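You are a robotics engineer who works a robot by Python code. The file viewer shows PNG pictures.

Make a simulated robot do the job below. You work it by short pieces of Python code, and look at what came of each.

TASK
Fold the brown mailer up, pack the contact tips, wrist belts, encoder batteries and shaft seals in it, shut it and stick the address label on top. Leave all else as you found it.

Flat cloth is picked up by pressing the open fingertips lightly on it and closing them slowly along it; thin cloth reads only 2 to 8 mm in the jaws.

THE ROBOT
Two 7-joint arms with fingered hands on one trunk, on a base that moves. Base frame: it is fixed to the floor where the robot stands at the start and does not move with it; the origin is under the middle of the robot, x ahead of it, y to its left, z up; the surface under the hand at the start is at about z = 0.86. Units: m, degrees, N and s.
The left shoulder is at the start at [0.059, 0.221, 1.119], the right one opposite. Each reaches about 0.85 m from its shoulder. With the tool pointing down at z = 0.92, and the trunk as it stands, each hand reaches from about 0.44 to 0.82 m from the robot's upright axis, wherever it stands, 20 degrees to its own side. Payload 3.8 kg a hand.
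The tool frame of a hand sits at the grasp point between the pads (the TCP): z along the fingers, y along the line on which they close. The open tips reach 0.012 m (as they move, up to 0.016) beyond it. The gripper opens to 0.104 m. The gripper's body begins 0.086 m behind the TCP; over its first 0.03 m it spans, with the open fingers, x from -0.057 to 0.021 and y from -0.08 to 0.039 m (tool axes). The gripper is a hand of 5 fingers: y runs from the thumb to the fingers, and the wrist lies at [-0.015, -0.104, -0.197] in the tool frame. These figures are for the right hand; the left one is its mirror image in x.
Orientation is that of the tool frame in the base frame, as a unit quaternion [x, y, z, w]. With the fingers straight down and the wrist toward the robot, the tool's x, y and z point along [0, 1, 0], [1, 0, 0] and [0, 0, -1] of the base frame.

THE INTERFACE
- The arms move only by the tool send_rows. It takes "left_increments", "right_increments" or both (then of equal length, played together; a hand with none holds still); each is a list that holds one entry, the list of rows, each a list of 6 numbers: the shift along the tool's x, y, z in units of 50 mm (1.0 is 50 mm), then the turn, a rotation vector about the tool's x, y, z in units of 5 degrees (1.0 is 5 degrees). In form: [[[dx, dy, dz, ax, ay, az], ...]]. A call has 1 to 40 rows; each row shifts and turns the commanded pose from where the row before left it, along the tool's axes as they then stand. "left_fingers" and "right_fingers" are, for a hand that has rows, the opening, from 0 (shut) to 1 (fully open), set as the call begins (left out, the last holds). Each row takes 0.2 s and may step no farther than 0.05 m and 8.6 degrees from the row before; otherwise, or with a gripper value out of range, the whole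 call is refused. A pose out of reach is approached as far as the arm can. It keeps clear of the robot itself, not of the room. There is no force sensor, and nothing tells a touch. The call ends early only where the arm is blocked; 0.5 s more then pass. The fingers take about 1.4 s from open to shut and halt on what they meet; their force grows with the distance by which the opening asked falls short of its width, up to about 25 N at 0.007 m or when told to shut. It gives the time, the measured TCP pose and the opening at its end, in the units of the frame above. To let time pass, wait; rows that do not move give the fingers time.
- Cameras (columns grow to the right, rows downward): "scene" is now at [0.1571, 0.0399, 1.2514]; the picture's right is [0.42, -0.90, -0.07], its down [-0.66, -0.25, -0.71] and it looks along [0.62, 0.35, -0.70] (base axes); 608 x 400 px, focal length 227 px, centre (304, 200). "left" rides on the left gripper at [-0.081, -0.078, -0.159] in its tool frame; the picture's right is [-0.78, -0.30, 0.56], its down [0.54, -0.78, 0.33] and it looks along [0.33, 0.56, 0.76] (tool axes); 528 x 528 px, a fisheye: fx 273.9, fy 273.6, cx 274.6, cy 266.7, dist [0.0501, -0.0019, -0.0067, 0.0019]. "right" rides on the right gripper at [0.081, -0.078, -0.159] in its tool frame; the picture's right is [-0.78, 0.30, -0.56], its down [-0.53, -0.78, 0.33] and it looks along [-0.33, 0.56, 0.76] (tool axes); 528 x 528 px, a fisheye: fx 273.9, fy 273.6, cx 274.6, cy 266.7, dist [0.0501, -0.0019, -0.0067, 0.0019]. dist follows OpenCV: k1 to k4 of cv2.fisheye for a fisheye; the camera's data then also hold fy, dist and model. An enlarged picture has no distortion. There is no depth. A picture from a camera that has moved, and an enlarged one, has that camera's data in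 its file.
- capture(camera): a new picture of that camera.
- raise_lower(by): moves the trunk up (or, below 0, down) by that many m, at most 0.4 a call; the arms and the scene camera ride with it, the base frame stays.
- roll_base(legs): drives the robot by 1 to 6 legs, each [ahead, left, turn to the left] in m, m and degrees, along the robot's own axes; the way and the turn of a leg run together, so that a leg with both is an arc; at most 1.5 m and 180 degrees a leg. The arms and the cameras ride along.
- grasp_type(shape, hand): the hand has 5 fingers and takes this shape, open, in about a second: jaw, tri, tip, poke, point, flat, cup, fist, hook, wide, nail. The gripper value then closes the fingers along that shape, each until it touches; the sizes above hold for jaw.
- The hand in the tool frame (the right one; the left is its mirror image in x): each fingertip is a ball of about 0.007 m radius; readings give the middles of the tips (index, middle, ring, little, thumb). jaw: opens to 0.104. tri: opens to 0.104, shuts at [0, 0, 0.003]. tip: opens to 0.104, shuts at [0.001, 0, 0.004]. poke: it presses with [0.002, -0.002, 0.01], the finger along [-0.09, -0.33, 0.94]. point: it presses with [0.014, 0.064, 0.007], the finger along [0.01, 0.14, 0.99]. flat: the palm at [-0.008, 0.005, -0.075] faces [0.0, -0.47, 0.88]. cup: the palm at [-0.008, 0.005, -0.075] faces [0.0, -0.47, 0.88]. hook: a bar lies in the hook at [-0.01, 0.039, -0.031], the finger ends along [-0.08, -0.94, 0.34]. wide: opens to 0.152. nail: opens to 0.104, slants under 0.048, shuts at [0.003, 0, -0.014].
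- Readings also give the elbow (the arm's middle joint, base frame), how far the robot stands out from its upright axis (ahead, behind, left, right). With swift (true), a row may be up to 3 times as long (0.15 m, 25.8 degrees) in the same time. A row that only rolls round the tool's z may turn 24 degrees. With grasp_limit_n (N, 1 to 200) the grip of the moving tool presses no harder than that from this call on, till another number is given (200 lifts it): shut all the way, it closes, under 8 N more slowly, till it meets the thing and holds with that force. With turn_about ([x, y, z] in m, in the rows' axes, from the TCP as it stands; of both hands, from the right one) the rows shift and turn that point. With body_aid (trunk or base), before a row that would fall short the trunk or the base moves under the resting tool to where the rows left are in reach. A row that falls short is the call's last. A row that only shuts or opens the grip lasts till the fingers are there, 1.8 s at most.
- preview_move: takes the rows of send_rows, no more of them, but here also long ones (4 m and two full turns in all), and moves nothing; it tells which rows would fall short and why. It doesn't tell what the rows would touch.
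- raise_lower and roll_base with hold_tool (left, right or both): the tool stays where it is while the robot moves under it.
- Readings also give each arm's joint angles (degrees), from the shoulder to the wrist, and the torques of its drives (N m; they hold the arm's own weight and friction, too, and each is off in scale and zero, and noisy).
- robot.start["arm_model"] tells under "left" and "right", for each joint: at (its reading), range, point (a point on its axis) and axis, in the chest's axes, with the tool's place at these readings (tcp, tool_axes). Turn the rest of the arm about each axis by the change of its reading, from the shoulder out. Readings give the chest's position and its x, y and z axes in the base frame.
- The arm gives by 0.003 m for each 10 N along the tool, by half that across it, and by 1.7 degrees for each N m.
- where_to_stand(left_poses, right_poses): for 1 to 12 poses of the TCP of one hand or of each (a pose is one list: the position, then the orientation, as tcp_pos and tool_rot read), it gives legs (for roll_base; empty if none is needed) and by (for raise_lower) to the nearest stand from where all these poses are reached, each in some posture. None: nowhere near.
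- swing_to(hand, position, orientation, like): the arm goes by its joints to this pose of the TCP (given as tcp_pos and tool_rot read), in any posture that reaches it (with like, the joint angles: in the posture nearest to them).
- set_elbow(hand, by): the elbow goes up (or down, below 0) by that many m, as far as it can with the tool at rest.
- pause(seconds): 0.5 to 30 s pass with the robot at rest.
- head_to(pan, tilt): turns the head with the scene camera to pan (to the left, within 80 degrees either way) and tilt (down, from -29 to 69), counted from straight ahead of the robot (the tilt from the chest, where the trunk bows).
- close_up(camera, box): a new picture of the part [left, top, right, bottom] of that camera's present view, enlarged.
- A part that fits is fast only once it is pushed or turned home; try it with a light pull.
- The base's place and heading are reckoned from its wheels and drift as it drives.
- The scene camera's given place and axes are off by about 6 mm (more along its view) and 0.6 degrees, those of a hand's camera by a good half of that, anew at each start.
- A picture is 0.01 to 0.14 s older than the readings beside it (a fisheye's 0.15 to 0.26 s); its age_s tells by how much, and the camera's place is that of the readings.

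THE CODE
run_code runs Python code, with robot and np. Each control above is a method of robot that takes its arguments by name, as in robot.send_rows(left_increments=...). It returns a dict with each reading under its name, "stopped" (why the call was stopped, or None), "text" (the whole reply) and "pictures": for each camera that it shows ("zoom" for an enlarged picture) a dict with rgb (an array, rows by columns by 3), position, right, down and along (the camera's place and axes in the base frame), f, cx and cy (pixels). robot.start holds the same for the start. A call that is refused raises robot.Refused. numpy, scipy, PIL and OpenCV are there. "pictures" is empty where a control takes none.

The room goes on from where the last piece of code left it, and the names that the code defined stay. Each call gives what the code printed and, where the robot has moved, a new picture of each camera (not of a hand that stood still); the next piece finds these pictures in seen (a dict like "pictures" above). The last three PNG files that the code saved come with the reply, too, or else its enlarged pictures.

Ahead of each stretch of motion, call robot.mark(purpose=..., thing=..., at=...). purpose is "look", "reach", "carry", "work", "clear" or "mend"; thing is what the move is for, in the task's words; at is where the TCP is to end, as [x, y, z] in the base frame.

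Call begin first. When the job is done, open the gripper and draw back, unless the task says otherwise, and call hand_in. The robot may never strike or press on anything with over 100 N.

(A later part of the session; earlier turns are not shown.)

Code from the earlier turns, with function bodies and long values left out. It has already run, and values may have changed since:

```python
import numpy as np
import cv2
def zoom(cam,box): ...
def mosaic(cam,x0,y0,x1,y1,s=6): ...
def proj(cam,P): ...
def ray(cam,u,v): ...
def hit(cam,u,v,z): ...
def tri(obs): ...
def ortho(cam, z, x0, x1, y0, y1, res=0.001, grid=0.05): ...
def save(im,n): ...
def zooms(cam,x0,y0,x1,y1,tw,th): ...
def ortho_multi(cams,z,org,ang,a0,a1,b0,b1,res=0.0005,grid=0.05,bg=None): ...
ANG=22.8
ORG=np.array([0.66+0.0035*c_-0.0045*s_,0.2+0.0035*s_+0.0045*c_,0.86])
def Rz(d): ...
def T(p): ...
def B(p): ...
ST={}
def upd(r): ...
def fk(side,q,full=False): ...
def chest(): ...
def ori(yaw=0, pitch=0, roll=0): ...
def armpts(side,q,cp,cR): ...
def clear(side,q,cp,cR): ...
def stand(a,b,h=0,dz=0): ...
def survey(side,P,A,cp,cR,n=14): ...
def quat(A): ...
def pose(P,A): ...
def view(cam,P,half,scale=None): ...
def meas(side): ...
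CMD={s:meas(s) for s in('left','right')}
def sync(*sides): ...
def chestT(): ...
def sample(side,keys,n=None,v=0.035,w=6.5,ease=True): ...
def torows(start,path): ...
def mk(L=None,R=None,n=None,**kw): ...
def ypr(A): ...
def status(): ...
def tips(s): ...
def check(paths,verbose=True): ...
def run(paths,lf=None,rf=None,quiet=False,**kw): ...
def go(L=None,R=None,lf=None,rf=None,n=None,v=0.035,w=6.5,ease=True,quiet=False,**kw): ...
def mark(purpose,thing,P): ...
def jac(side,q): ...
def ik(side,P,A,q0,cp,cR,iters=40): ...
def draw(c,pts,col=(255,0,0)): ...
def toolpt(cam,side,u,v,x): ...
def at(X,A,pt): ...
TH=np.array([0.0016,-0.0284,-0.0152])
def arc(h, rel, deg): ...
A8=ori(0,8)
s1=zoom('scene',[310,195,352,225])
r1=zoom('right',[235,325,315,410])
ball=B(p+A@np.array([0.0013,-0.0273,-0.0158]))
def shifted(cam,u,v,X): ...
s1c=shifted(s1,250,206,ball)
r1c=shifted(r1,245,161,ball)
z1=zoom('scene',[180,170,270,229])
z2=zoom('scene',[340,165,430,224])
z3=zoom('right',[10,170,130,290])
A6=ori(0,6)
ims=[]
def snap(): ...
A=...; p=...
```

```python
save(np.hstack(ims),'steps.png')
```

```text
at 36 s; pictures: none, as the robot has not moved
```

View /workdir/runs/start0/steps.png

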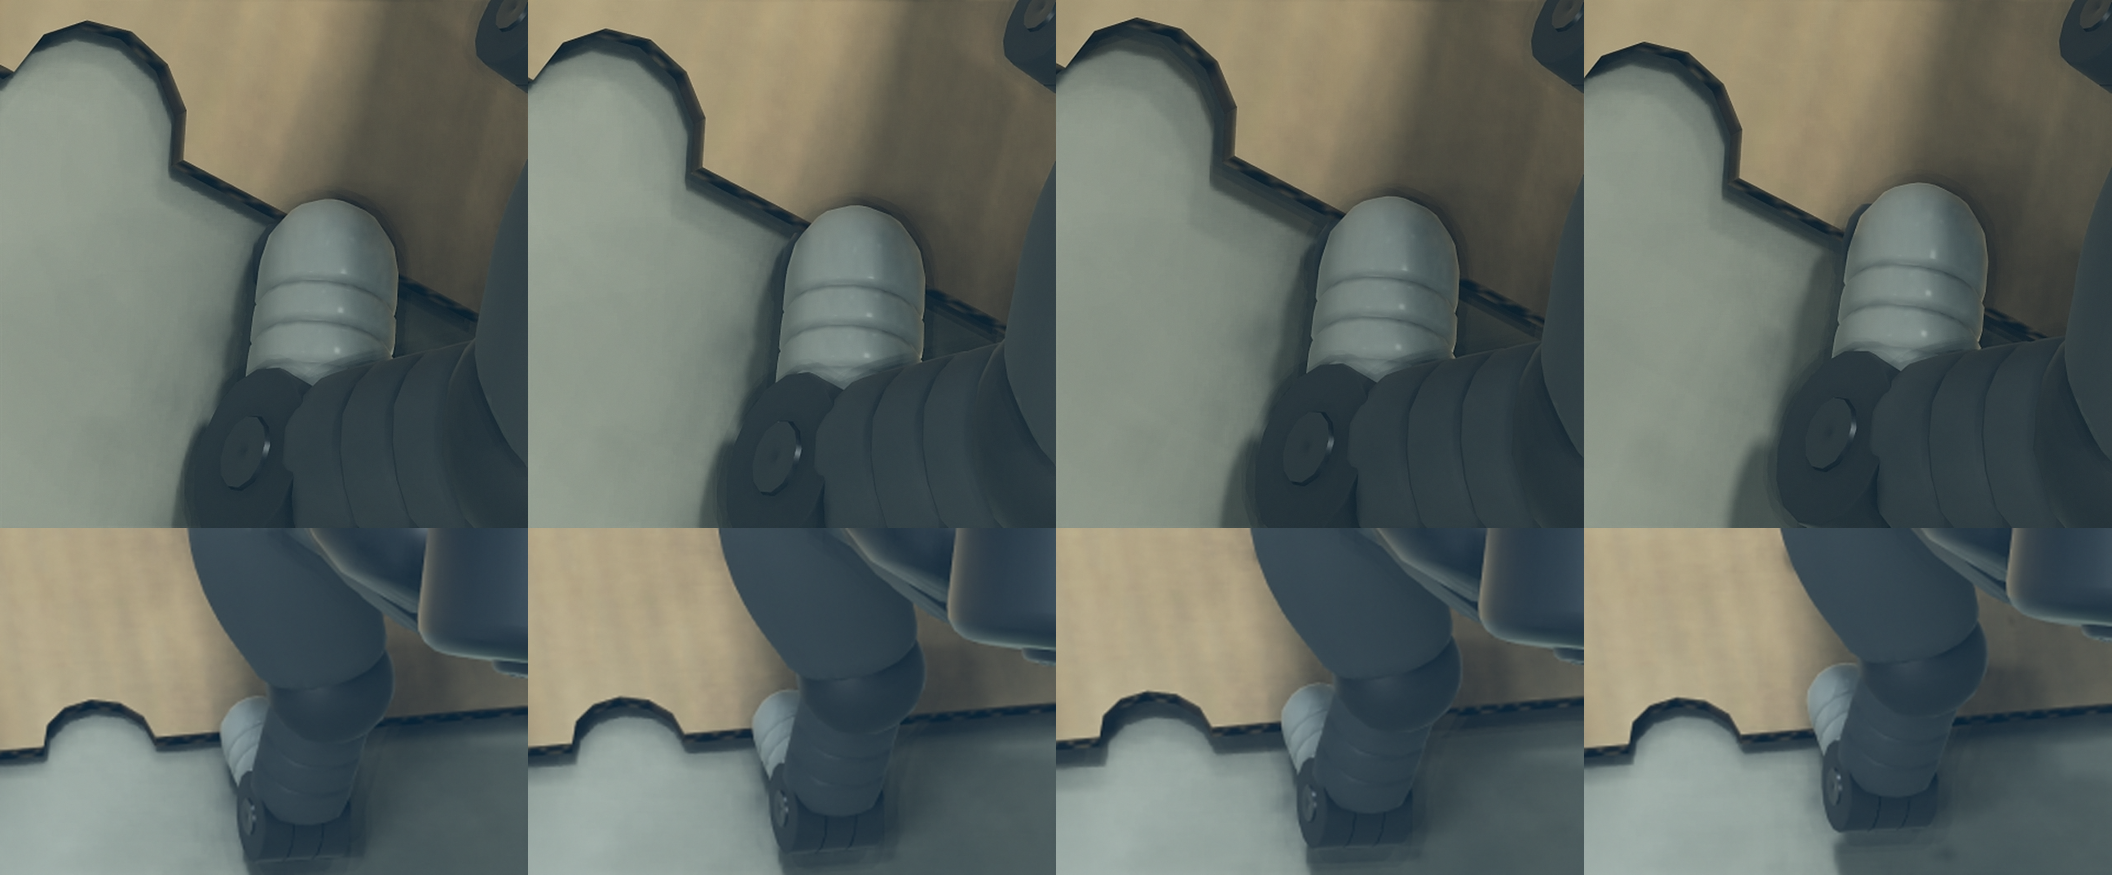

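```python
mark('mend','front wall of the brown mailer',[-0.235,-0.047,0.03])
r=go(L=[([0.027,0.058,0.0075],None)],R=[([-0.17,-0.043,0.03],ori(0,3)),([-0.235,-0.047,0.035],ori(0,0))],n=5)
r=upd(robot.grasp_type(shape='point',hand='right')); print(ST['right_fingertips'],ST['right_finger_gap']); print(tips('right'))
z=zoom('right',[230,200,360,330]); save(cv2.resize(draw(z,tips('right')),None,fx=2,fy=2),'pt1.png')
z=zoom('left',[400,130,528,300]); save(cv2.resize(draw(z,tips('right')),None,fx=2,fy=2),'pt2.png')
ZR=zooms('right',10,80,370,430,130,130)
save(ortho_multi(ZR,0.863,ORG,ANG,-0.2,0.15,-0.25,0.25,res=0.0004),'pt3.png')
```

```text
left jaw p [0.0273 0.0577 0.0132] ypr [-44.8   1.    0.1] err mm [ 0.3 -0.3  5.7] deg 1.1 gap 0.096 q [72.4, 10.7, -47.4, 61.8, 53.6, -67.5, -9.9] elb [-0.315  0.311  0.143]
right nail p [-0.234  -0.0462  0.0351] ypr [-0.1  0.1  0.2] err mm [1.  0.8 0.1] deg 0.3 gap 0.0416 q [88.2, 55.2, -84.9, 140.2, -134.6, 88.0, -96.0] elb [-0.402 -0.388  0.222]
[[0.0138, 0.0644, 0.0001], [-0.0105, -0.0078, -0.0518], [-0.0251, -0.0097, -0.0591], [-0.0379, -0.0106, -0.0605], [0.0172, 0.0336, -0.0266]] 0.0002
[[-0.1698 -0.0326  0.0352]
 [-0.2421 -0.0569  0.0868]
 [-0.2441 -0.0716  0.0941]
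 [-0.245  -0.0844  0.0954]
 [-0.2006 -0.0292  0.0618]]
at 42 s; pictures: scene, right, pt1.png, pt2.png, pt3.png
```

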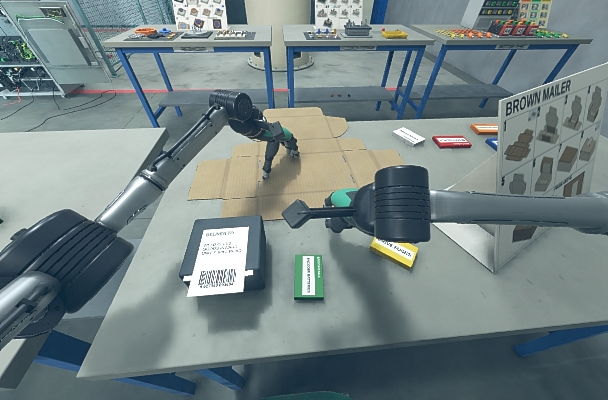

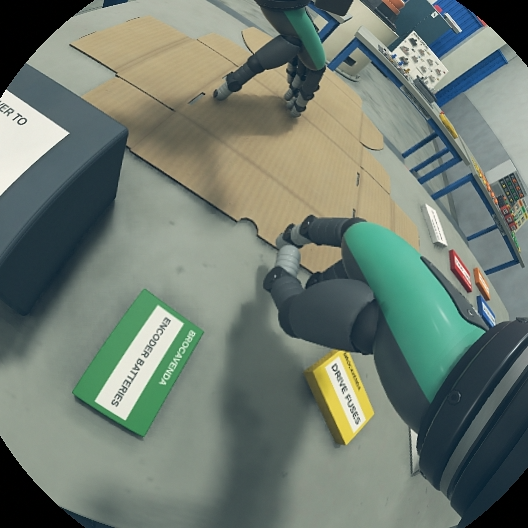

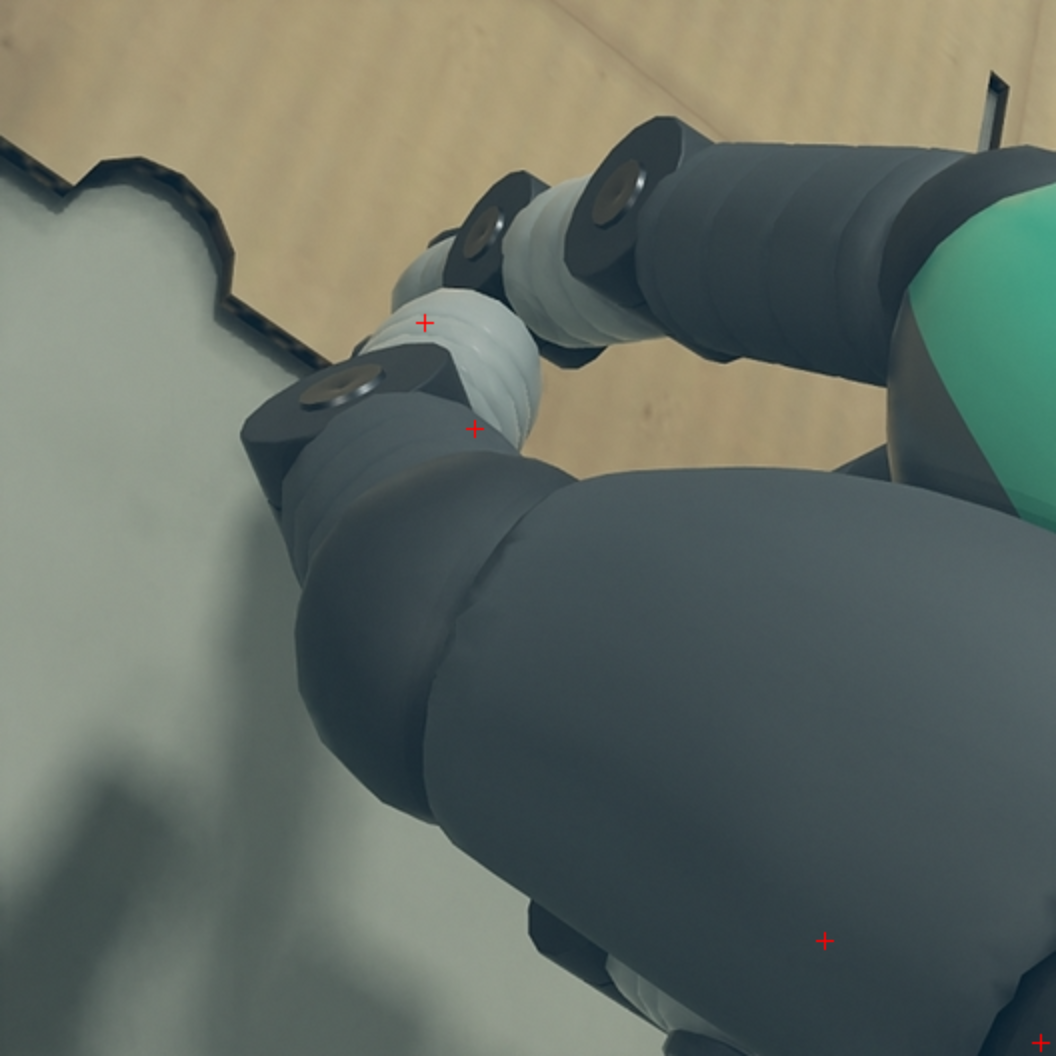

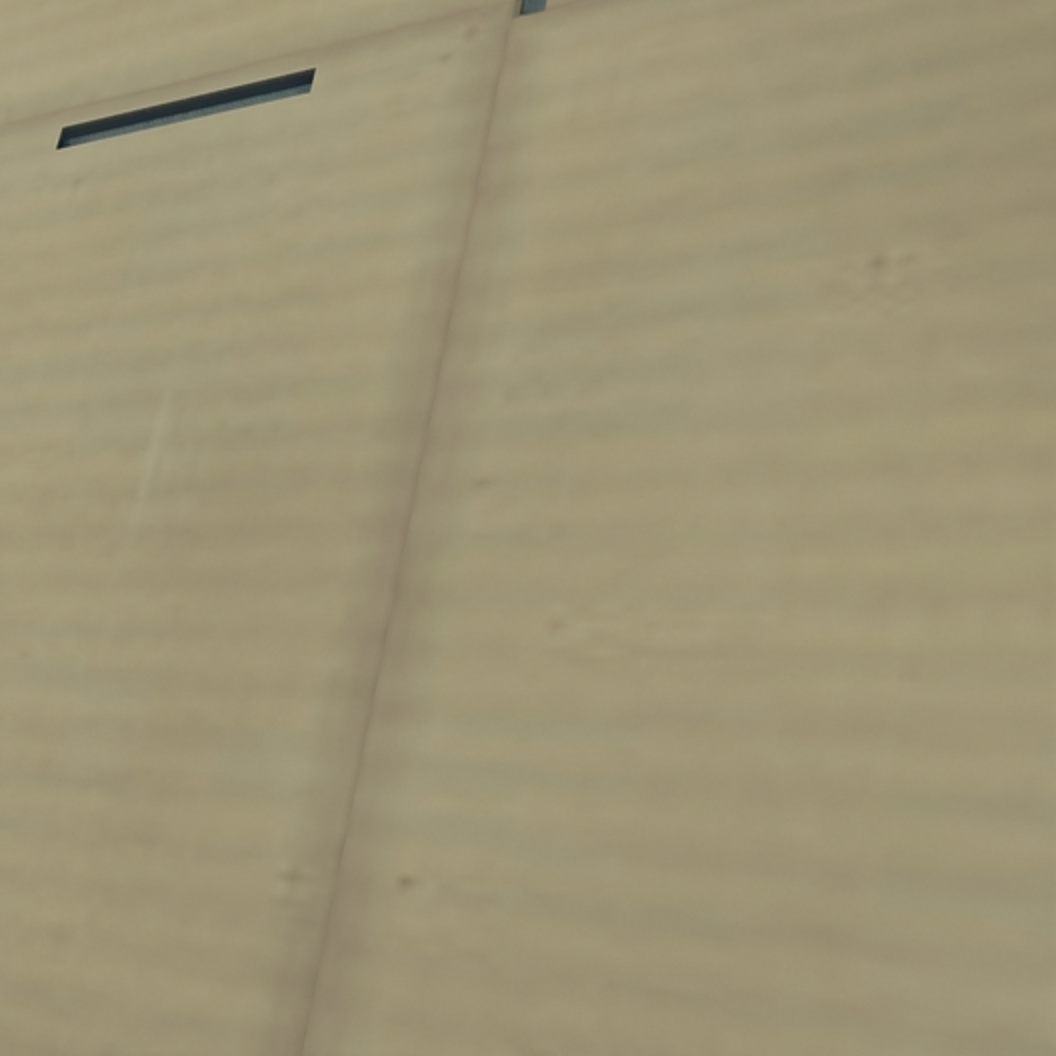

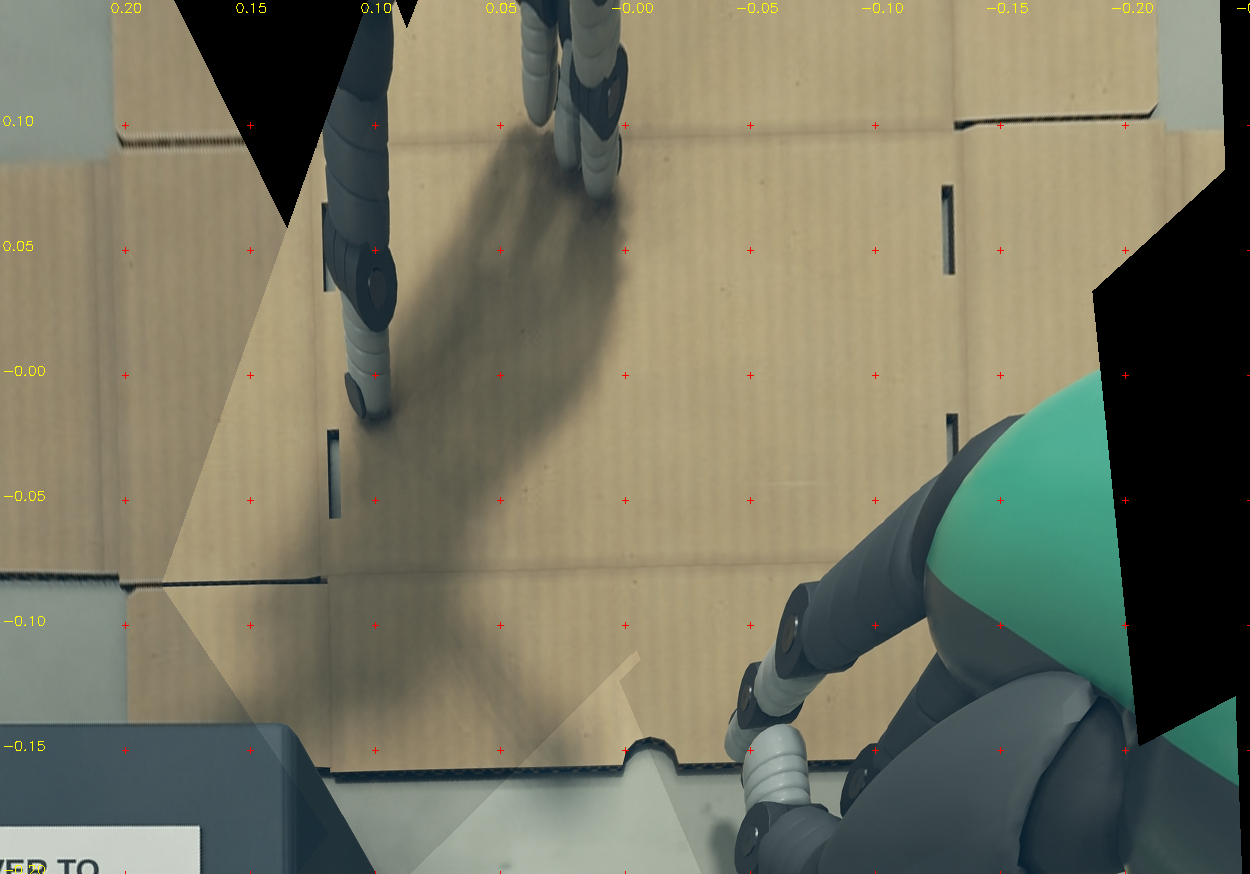

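```python
IX=np.array([0.0138,0.0644,0.0001])
A0=ori(0,0)
mark('work','front wall of the brown mailer',at([-0.157,-0.034,0.016],A0,IX)[0])
r=go(R=[at([-0.170,-0.034,0.012],A0,IX),at([-0.167,-0.034,0.0058],A0,IX),at([-0.157,-0.034,0.0058],A0,IX)],n=6)
print(tips('right')[0],ST['right_fingertips'][0])
ims=[]
def snap():
    z=zoom('right',[235,195,325,285]); ims.append(z['rgb']); return z
snap()
for dz,da in ((0.005,0.001),(0.010,0.0025)):
    r=go(R=[at([-0.157+da,-0.034,0.0058+dz],ori(0,dz*500),IX)],n=2,quiet=True); p,A=meas('right'); print(dz,np.round((p-CMD['right'][0])*1000,1),ST['right_fingertips'][0]); snap()
save(np.hstack(ims),'steps2.png')
```

```text
left jaw p [0.0275 0.0575 0.0128] ypr [-44.7   0.9   0.2] err mm [ 0.5 -0.5  5.3] deg 1.0 gap 0.0964 q [72.5, 10.6, -47.5, 61.4, 53.6, -67.5, -10.1] elb [-0.315  0.311  0.143]
right point p [-0.2214 -0.0477  0.0066] ypr [0.  0.3 0.2] err mm [-0.   0.1  0.7] deg 0.3 gap 0.096 q [85.2, 55.0, -87.6, 137.1, -139.6, 84.3, -96.5] elb [-0.404 -0.386  0.212]
[-0.1613 -0.0329  0.0057] [0.0147, 0.0602, 0.0012]
0.005 [-1.9 -1.3 -0.4] [0.0132, 0.0608, 0.0018]
0.01 [-1.6 -2.6 -1. ] [0.0136, 0.061, 0.0003]
at 46 s; pictures: scene, right, steps2.png
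```

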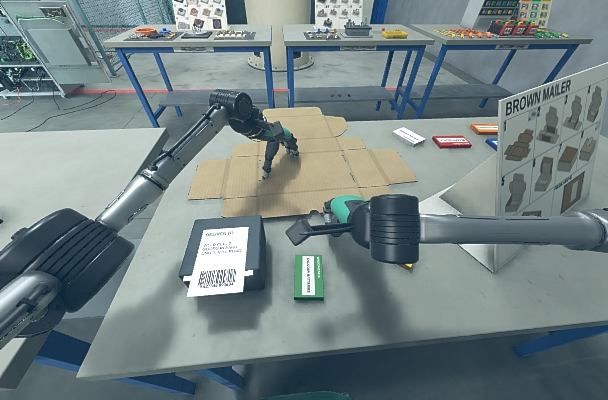

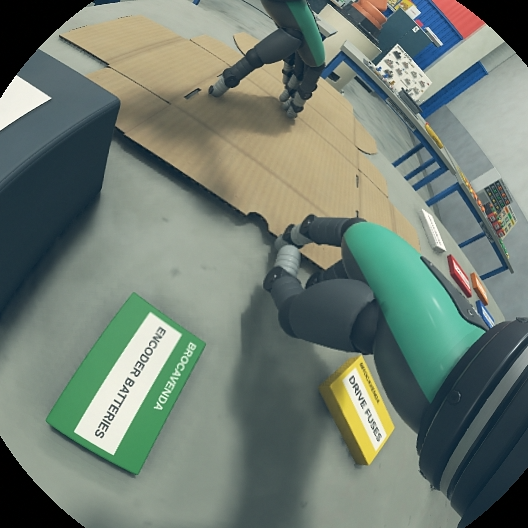

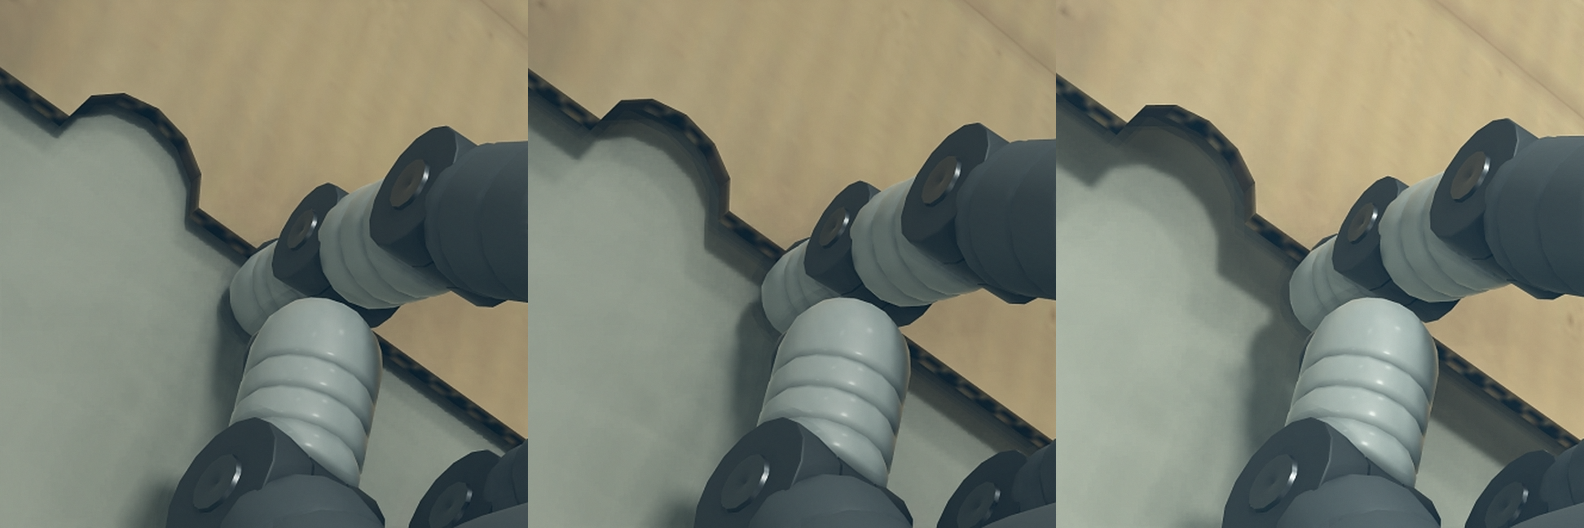

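```python
def polar(h,r,deg): return h[0]-r*np.cos(np.radians(deg)),h[1]+r*np.sin(np.radians(deg))
H=(-0.076,0.002)
keys=[]
for th,r_,pt in ((15,0.079,9),(20,0.078,13),(26,0.076,17),(33,0.072,21),(42,0.068,25),(54,0.065,28)):
    a_,z_=polar(H,r_,th); keys.append(at([a_,-0.034,z_],ori(0,pt),IX))
p=mk(R=keys,n=10); check(p)
mark('work','front wall of the brown mailer',keys[-1][0])
r=run(p)
print(tips('right')[0],ST['right_fingertips'][0])
```

```text
right rows 10 board,zmin,err,aerr [0.118 0.044 0.001 0.347] q end [ 135.   28. -146.  139. -163.   77.  -44.]
arm-arm 0.113
['every row is in reach', 'right fingertips at the last pose, as now bent (base frame): [[0.567, 0.129, 0.914], [0.496, 0.073, 0.931], [0.496, 0.057, 0.935], [0.499, 0.045, 0.939], [0.529, 0.117, 0.923]]']
left jaw p [0.0274 0.057  0.0128] ypr [-44.8   1.2   0.2] err mm [ 0.4 -1.   5.3] deg 1.2 gap 0.097 q [72.8, 10.9, -48.0, 61.8, 54.0, -67.2, -9.7] elb [-0.312  0.313  0.142]
right point p [-0.1701 -0.0461  0.0247] ypr [-0.2 28.1  0.2] err mm [1.  1.7 0.3] deg 0.3 gap 0.096 q [134.8, 29.0, -146.1, 139.3, -163.8, 76.8, -44.5] elb [-0.355 -0.289  0.389]
[-0.1136 -0.0318  0.0539] [0.0146, 0.0635, 0.0008]
at 51 s; pictures: scene, right
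```

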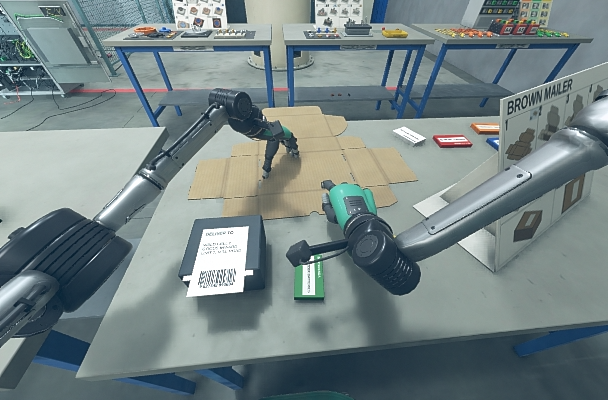

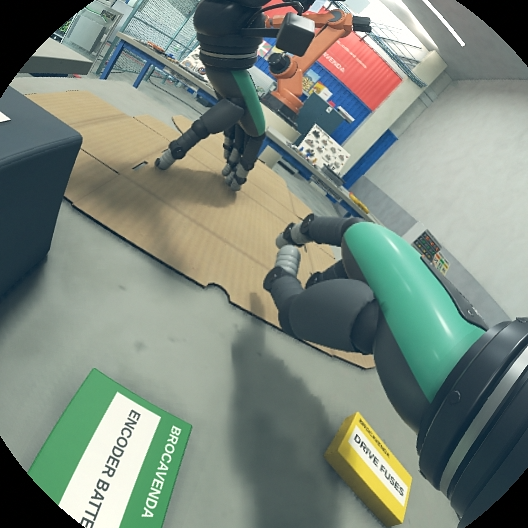

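```python
z=zoom('right',[180,250,270,340]); s=zoom('scene',[285,192,345,232])
save(cv2.resize(z['rgb'],None,fx=2,fy=2),'g1.png'); save(cv2.resize(s['rgb'],None,fx=2,fy=2),'g2.png')
ZR=zooms('right',10,80,370,430,130,130)
save(ortho_multi(ZR,0.863,ORG,ANG,-0.2,0.15,-0.25,0.25,res=0.0004),'g3.png')
```

```text
at 52 s; pictures: g1.png, g2.png, g3.png
```

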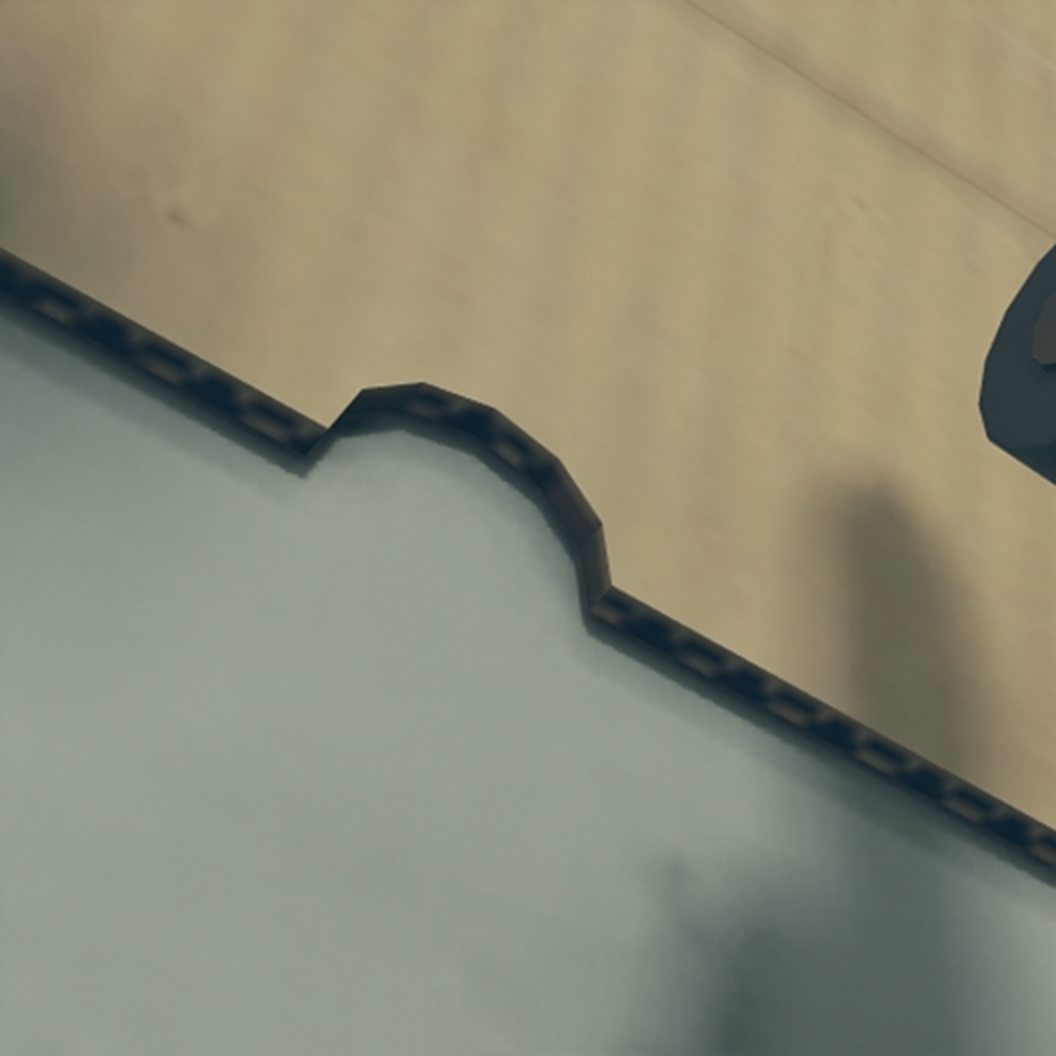

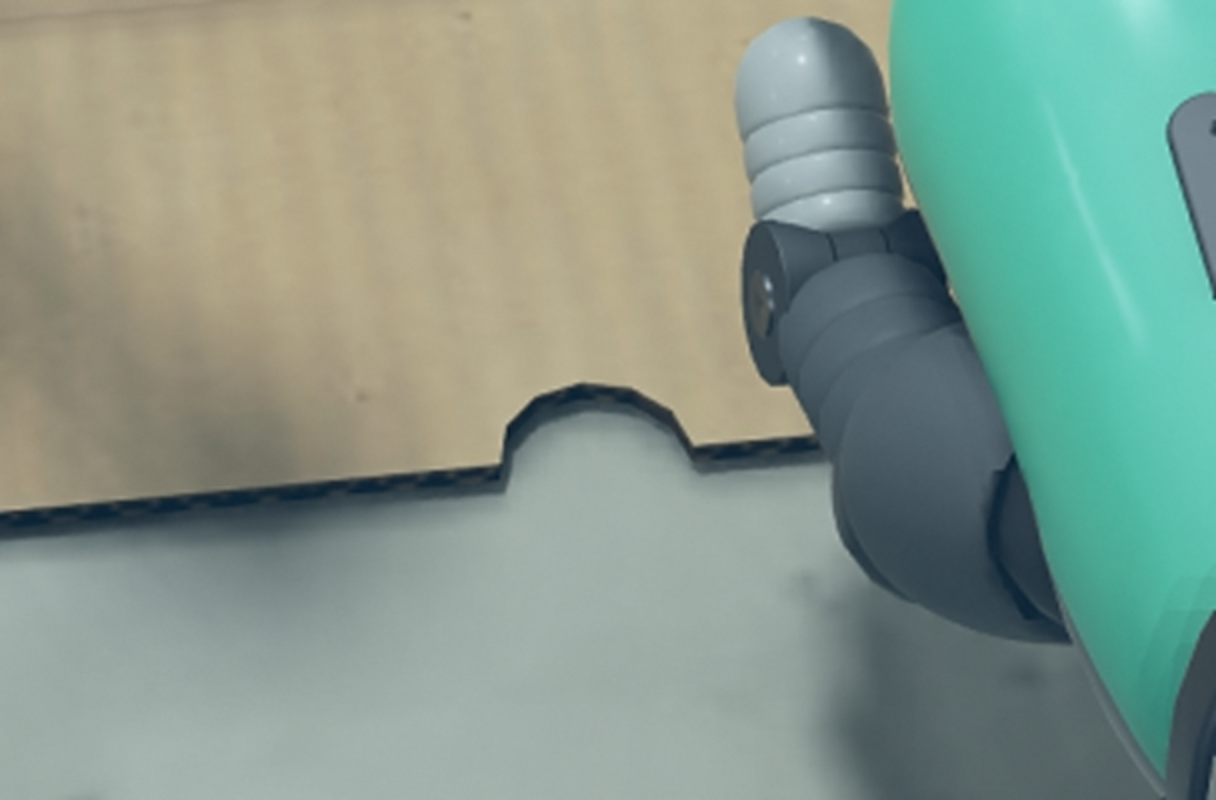

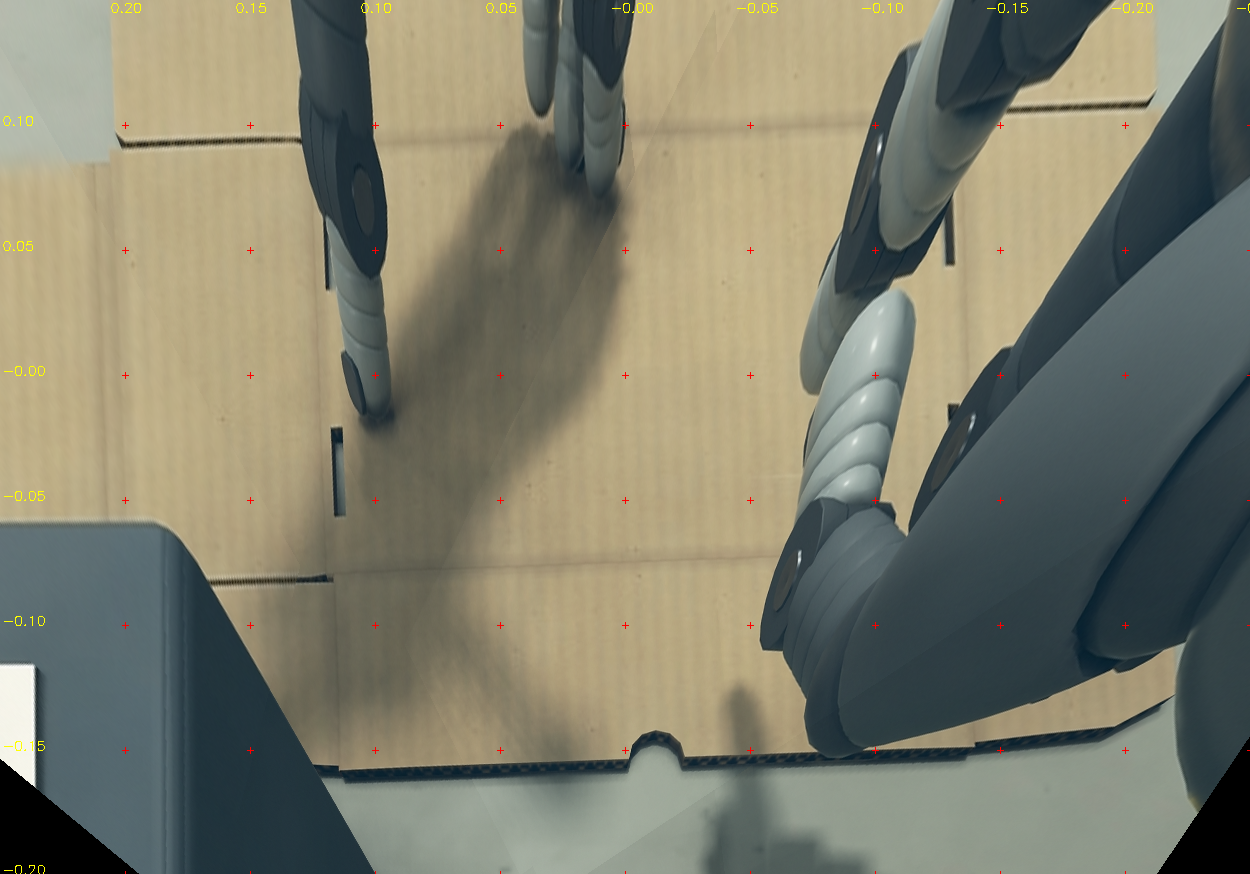

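```python
cp,cR=chestT()
qn=np.array([85.2,55.0,-87.6,137.1,-139.6,84.3,-96.5])
def ikpath(side,poses,q):
    out=[]
    for P,A in poses:
        q,e,ea=ik(side,P,A,q,cp,cR); out.append((q,e,ea))
    return out
for yaw in (-20,-10,0,10,20):
  for roll in (-15,0,15):
    poses=[at([polar((-0.076,0.002),r_,th)[0],0.02,polar((-0.076,0.002),r_,th)[1]],ori(yaw,pt,roll),IX) for th,r_,pt in((3,0.08,0),(15,0.079,10),(25,0.078,18),(35,0.076,25))]
    o=ikpath('right',poses,qn); print(yaw,roll,np.round(o[0][0]),np.round(o[-1][0]),round(o[-1][1],4))
```

```text
-20 -15 [  94.   19.  -94.  115. -127.  114.  -75.] [ 109.   11. -114.  121. -137.  114.  -61.] 0.0
-20 0 [  84.   29.  -87.  125. -139.  108.  -73.] [ 103.   18. -112.  126. -149.  111.  -53.] 0.0001
-20 15 [  80.   39.  -86.  133. -147.   95.  -66.] [ 101.   24. -113.  130. -158.  107.  -42.] 0.0001
-10 -15 [  89.   25.  -90.  121. -136.  112.  -87.] [  99.   23. -109.  128. -155.  112.  -77.] 0.0
-10 0 [  85.   36.  -87.  129. -140.  100.  -82.] [ 101.   28. -112.  133. -159.  104.  -63.] 0.0
-10 15 [  80.   47.  -86.  135. -146.   84.  -77.] [ 114.   27. -126.  136. -159.   93.  -38.] 0.0
0 -15 [  89.   31.  -91.  126. -138.  105.  -95.] [ 106.   30. -116.  135. -159.  100.  -78.] 0.0
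0 0 [  86.   42.  -88.  132. -140.   91.  -92.] [ 113.   33. -123.  138. -161.   89.  -61.] 0.0
0 15 [  81.   54.  -86.  136. -142.   73.  -88.] [ 134.   19. -144.  140. -163.   75.  -24.] 0.0
10 -15 [  90.   37.  -92.  130. -140.   97. -105.] [ 122.   31. -130.  139. -161.   84.  -73.] 0.0
10 0 [  86.   49.  -88.  133. -138.   81. -103.] [ 138.   21. -146.  140. -163.   69.  -42.] 0.0007
10 15 [  81.   59.  -85.  135. -136.   63. -102.] [ 138.   27. -146.  140. -163.   63.  -34.] 0.0019
20 -15 [  90.   44.  -92.  132. -140.   87. -115.] [ 140.   24. -146.  140. -163.   67.  -62.] 0.0018
20 0 [  87.   54.  -88.  133. -134.   71. -116.] [  52.   59.  -62.  139. -163.   61. -119.] 0.0025
20 15 [  83.   62.  -86.  131. -126.   54. -118.] [   7.   31.  -21.  139. -163.   58. -149.] 0.0
at 52 s; pictures: none, as the robot has not moved
```

```python
Y=-10
mark('mend','front wall of the brown mailer',at([-0.157,0.02,0.006],ori(Y,0),IX)[0])
p=mk(R=[at([-0.155,0.0,0.045],ori(-5,12),IX),at([-0.170,0.02,0.02],ori(Y,2),IX),at([-0.168,0.02,0.0075],ori(Y,0),IX)],n=8); check(p); r=run(p,quiet=True)
r=go(R=[at([-0.165,0.02,0.0056],ori(Y,0),IX),at([-0.155,0.02,0.0056],ori(Y,0),IX)],n=3)
print(tips('right')[0],ST['right_fingertips'][0])
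ims=[]; snap()
H=(-0.075,0.002)
def step(lst,n):
    keys=[at([polar(H,r_,th)[0],0.02,polar(H,r_,th)[1]],ori(Y,pt),IX) for th,r_,pt in lst]
    r=go(R=keys,n=n,quiet=True); p,A=meas('right'); t=tips('right')[0]
    print(lst[-1],np.round((p-CMD['right'][0])*1000,1),ST['right_fingertips'][0],'r,th',round(np.hypot(t[0]-H[0],t[2]-H[1]),4),np.degrees(np.arctan2(t[2]-H[1],H[0]-t[0])).round(1),ST['right_joint angles']); snap()
mark('work','front wall of the brown mailer',[-0.2,0.02,0.02])
step([(7,0.0795,3),(12,0.079,7)],3)
step([(18,0.0785,12)],2)
save(np.hstack(ims),'steps3.png')
```

```text
right rows 8 board,zmin,err,aerr [0.152 0.043 0.    0.025] q end [ 132.   22. -127.  131. -118.   70.  -56.]
arm-arm 0.084
['every row is in reach', 'right fingertips at the last pose, as now bent (base frame): [[0.498, 0.158, 0.868], [0.435, 0.12, 0.925], [0.435, 0.104, 0.931], [0.438, 0.093, 0.935], [0.466, 0.155, 0.895]]']
left jaw p [0.0261 0.0568 0.0139] ypr [-44.8   1.    0.2] err mm [-0.9 -1.2  6.4] deg 1.0 gap 0.1017 q [72.8, 10.9, -48.0, 61.7, 54.1, -67.3, -9.8] elb [-0.314  0.314  0.147]
right point p [-0.2215  0.0167  0.005 ] ypr [-10.    0.4   0. ] err mm [-0.7 -0.9 -0.7] deg 0.4 gap 0.096 q [131.0, 22.3, -126.8, 129.1, -118.6, 69.8, -57.6] elb [-0.34  -0.254  0.386]
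[-0.1598  0.0202  0.0042] [0.0142, 0.0601, 0.0012]
(12, 0.079, 7) [ 0.7 -1.   0.2] [0.0141, 0.066, -0.0015] r,th 0.0773 13.6 [132.4, 19.6, -128.2, 131.5, -124.3, 73.3, -51.0]
(18, 0.0785, 12) [-0.3  0.7  0.5] [0.0134, 0.0624, -0.0011] r,th 0.0813 18.2 [132.2, 16.9, -129.1, 132.6, -128.7, 77.3, -46.4]
at 58 s; pictures: scene, right, steps3.png
```

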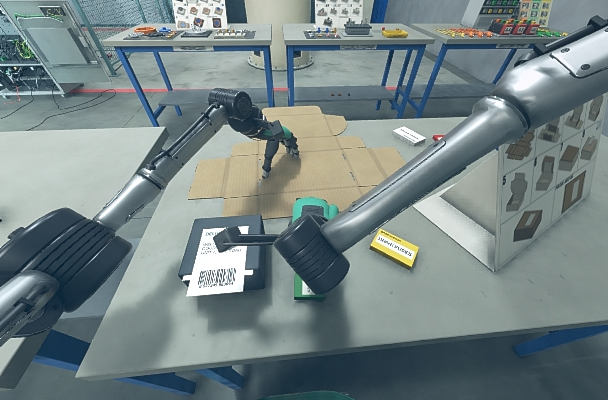

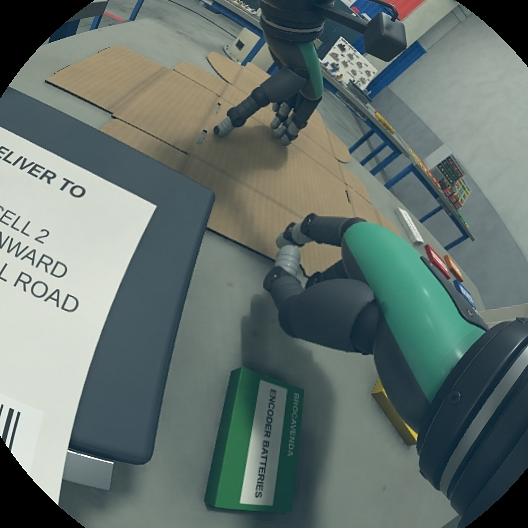

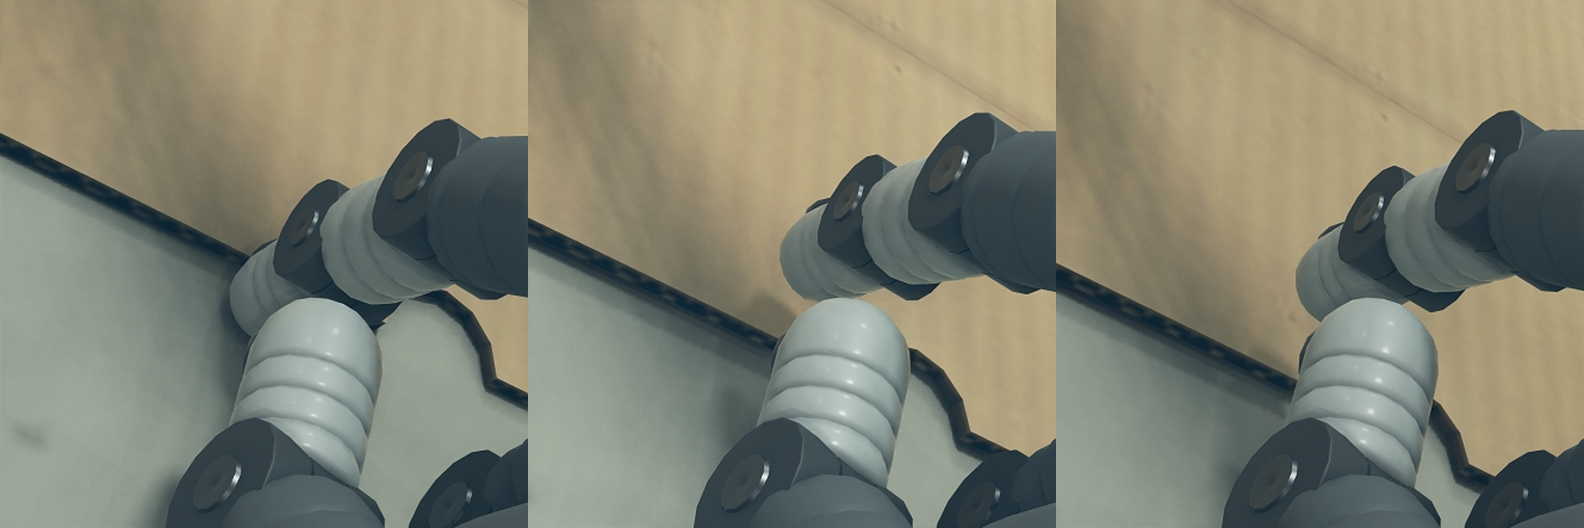

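```python
mark('mend','front wall of the brown mailer',[-0.14,-0.035,0.04])
r=go(R=[([-0.19,-0.01,0.04],ori(-5,12)),([-0.14,-0.035,0.04],ori(0,12))],n=4,quiet=True)
r=upd(robot.grasp_type(shape='tip',hand='right'))
r=go(R=[([-0.136,-0.035,0.024],ori(0,12))],n=3,rf=0.62)
print(ST['right_fingertips'],ST['right_finger_gap']); print(tips('right'))
z=zoom('right',[170,260,330,420]); save(cv2.resize(draw(z,tips('right')),None,fx=2,fy=2),'pt1.png'); b2=z
```

```text
left jaw p [0.0267 0.0558 0.0133] ypr [-44.8   1.1   0.2] err mm [-0.3 -2.2  5.8] deg 1.1 gap 0.0965 q [73.1, 11.1, -47.9, 62.3, 54.0, -67.6, -9.5] elb [-0.312  0.316  0.14 ]
right tip p [-0.1343 -0.0366  0.0245] ypr [-0.2 11.9 -0.1] err mm [ 1.7 -1.6  0.5] deg 0.3 gap 0.0722 q [127.9, 38.7, -129.1, 126.6, -139.6, 63.2, -73.9] elb [-0.363 -0.33   0.352]
[[-0.0003, 0.0419, 0.0049], [-0.0093, -0.003, -0.0466], [-0.0252, -0.0076, -0.055], [-0.0361, -0.0082, -0.0622], [0.0001, -0.0381, 0.0025]] 0.0722
[[-0.0923 -0.0371  0.0284]
 [-0.1469 -0.0458  0.0695]
 [-0.1532 -0.0617  0.0768]
 [-0.1554 -0.0725  0.0837]
 [-0.1711 -0.0363  0.0142]]
at 61 s; pictures: scene, right, pt1.png
```

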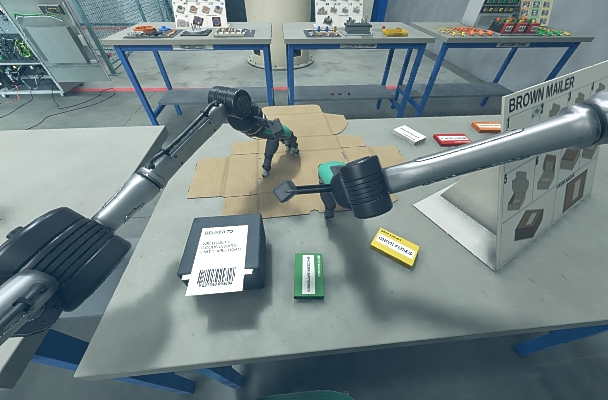

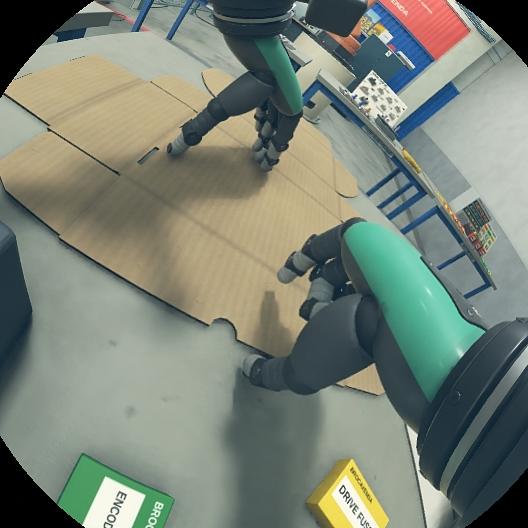

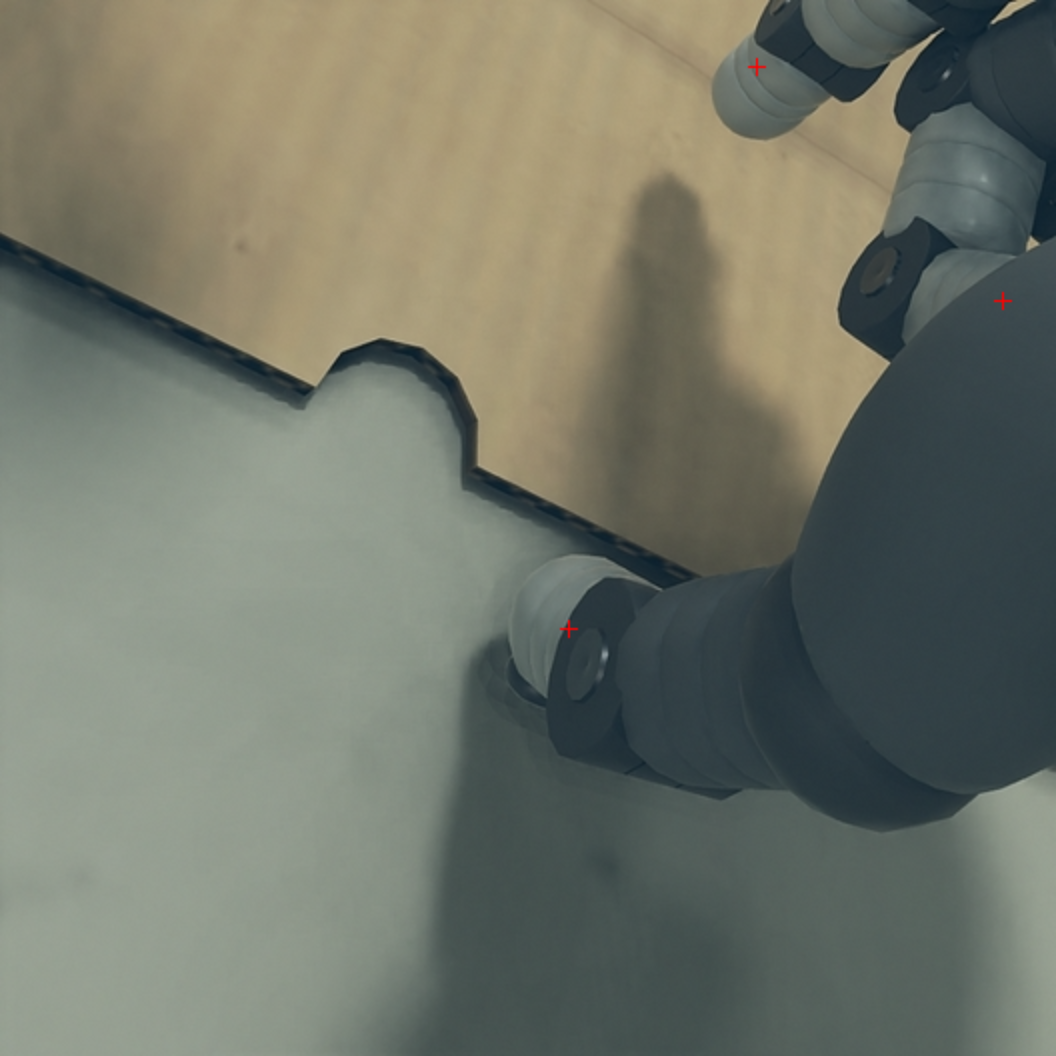

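```python
e1=T(hit(b2,477/2,466/2,0.8645)); e2=T(hit(b2,697/2,576/2,0.8645)); print(e1,e2)
TH=np.array([0.0,-0.0385,0.0025]); BB=-0.037
ea=np.interp(BB,[e2[1],e1[1]],[e2[0],e1[0]]); H=(ea+0.0805,0.002); print(H)
def snap():
    z=zoom('right',[205,310,305,410]); ims.append(z['rgb']); return z
def step(lst,n):
    keys=[at([polar(H,r_,th)[0],BB,polar(H,r_,th)[1]],ori(0,pt),TH) for th,r_,pt in lst]
    r=go(R=keys,n=n,quiet=True); p,A=meas('right'); t=tips('right')[4]
    print(lst[-1],np.round((p-CMD['right'][0])*1000,1),ST['right_fingertips'][4],'r,th',round(np.hypot(t[0]-H[0],t[2]-H[1]),4),np.degrees(np.arctan2(t[2]-H[1],H[0]-t[0])).round(1),ST['right_joint angles'],np.round((meas('left')[0]-CMD['left'][0])*1000,1)); snap()
mark('work','front wall of the brown mailer',[-0.11,BB,0.03])
ims=[]
step([(2.5,0.092,10),(2.8,0.079,10)],4)
step([(6,0.078,11),(10,0.077,13)],2)
save(np.hstack(ims),'steps4.png')
```

```text
[-0.1532 -0.0243  0.0045] [-0.1523 -0.058   0.0045]
(np.float64(-0.07237487983055364), 0.002)
(2.8, 0.079, 10) [-2.  -0.3  2.9] [0.0003, -0.044, 0.0037] r,th 0.0863 3.3 [126.7, 37.6, -128.7, 120.9, -135.8, 59.1, -78.0] [-0.7 -1.9  5.3]
(10, 0.077, 13) [-1.8  0.  -0.8] [0.0012, -0.0391, 0.0022] r,th 0.0792 9.2 [126.7, 38.0, -128.8, 122.6, -140.5, 61.2, -75.2] [-0.1 -1.9  5.8]
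at 64 s; pictures: scene, right, steps4.png
```

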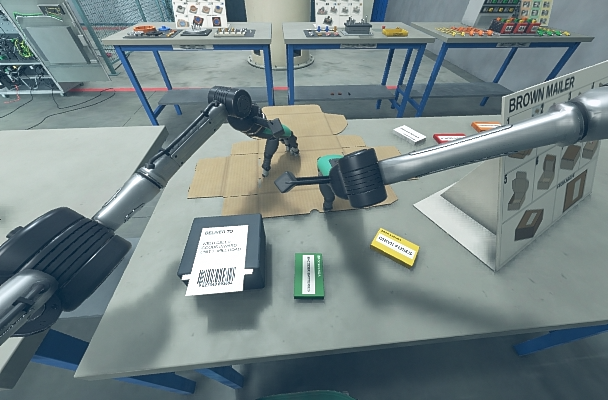

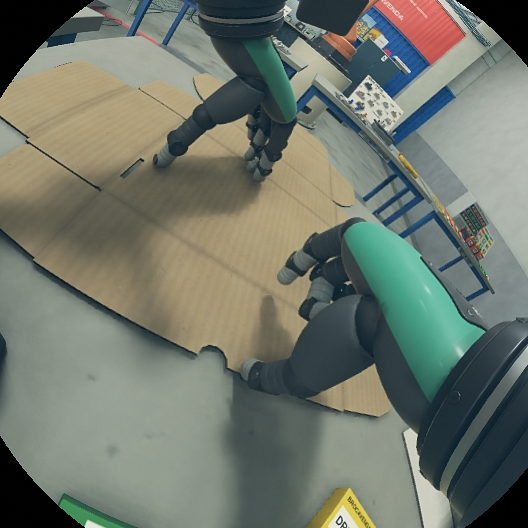

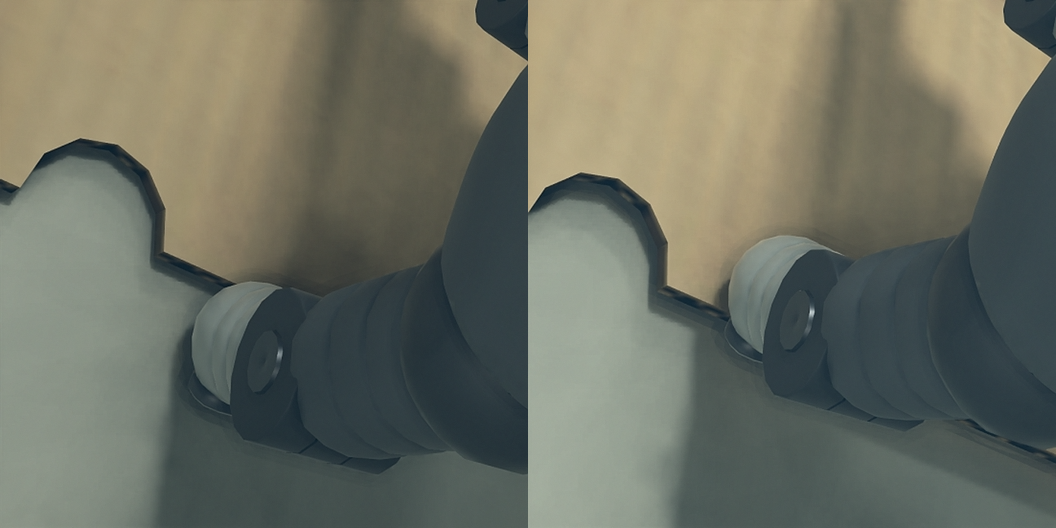

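```python
z=zoom('right',[180,310,280,410]); s=zoom('scene',[285,192,345,232])
save(cv2.resize(z['rgb'],None,fx=2,fy=2),'g4.png'); save(cv2.resize(s['rgb'],None,fx=2,fy=2),'g5.png')
print(tips('right'))
```

```text
[[-0.0737 -0.0376  0.0309]
 [-0.1277 -0.0454  0.0701]
 [-0.1336 -0.0622  0.0791]
 [-0.1353 -0.0729  0.0845]
 [-0.1506 -0.0358  0.0146]]
at 66 s; pictures: g4.png, g5.png
```

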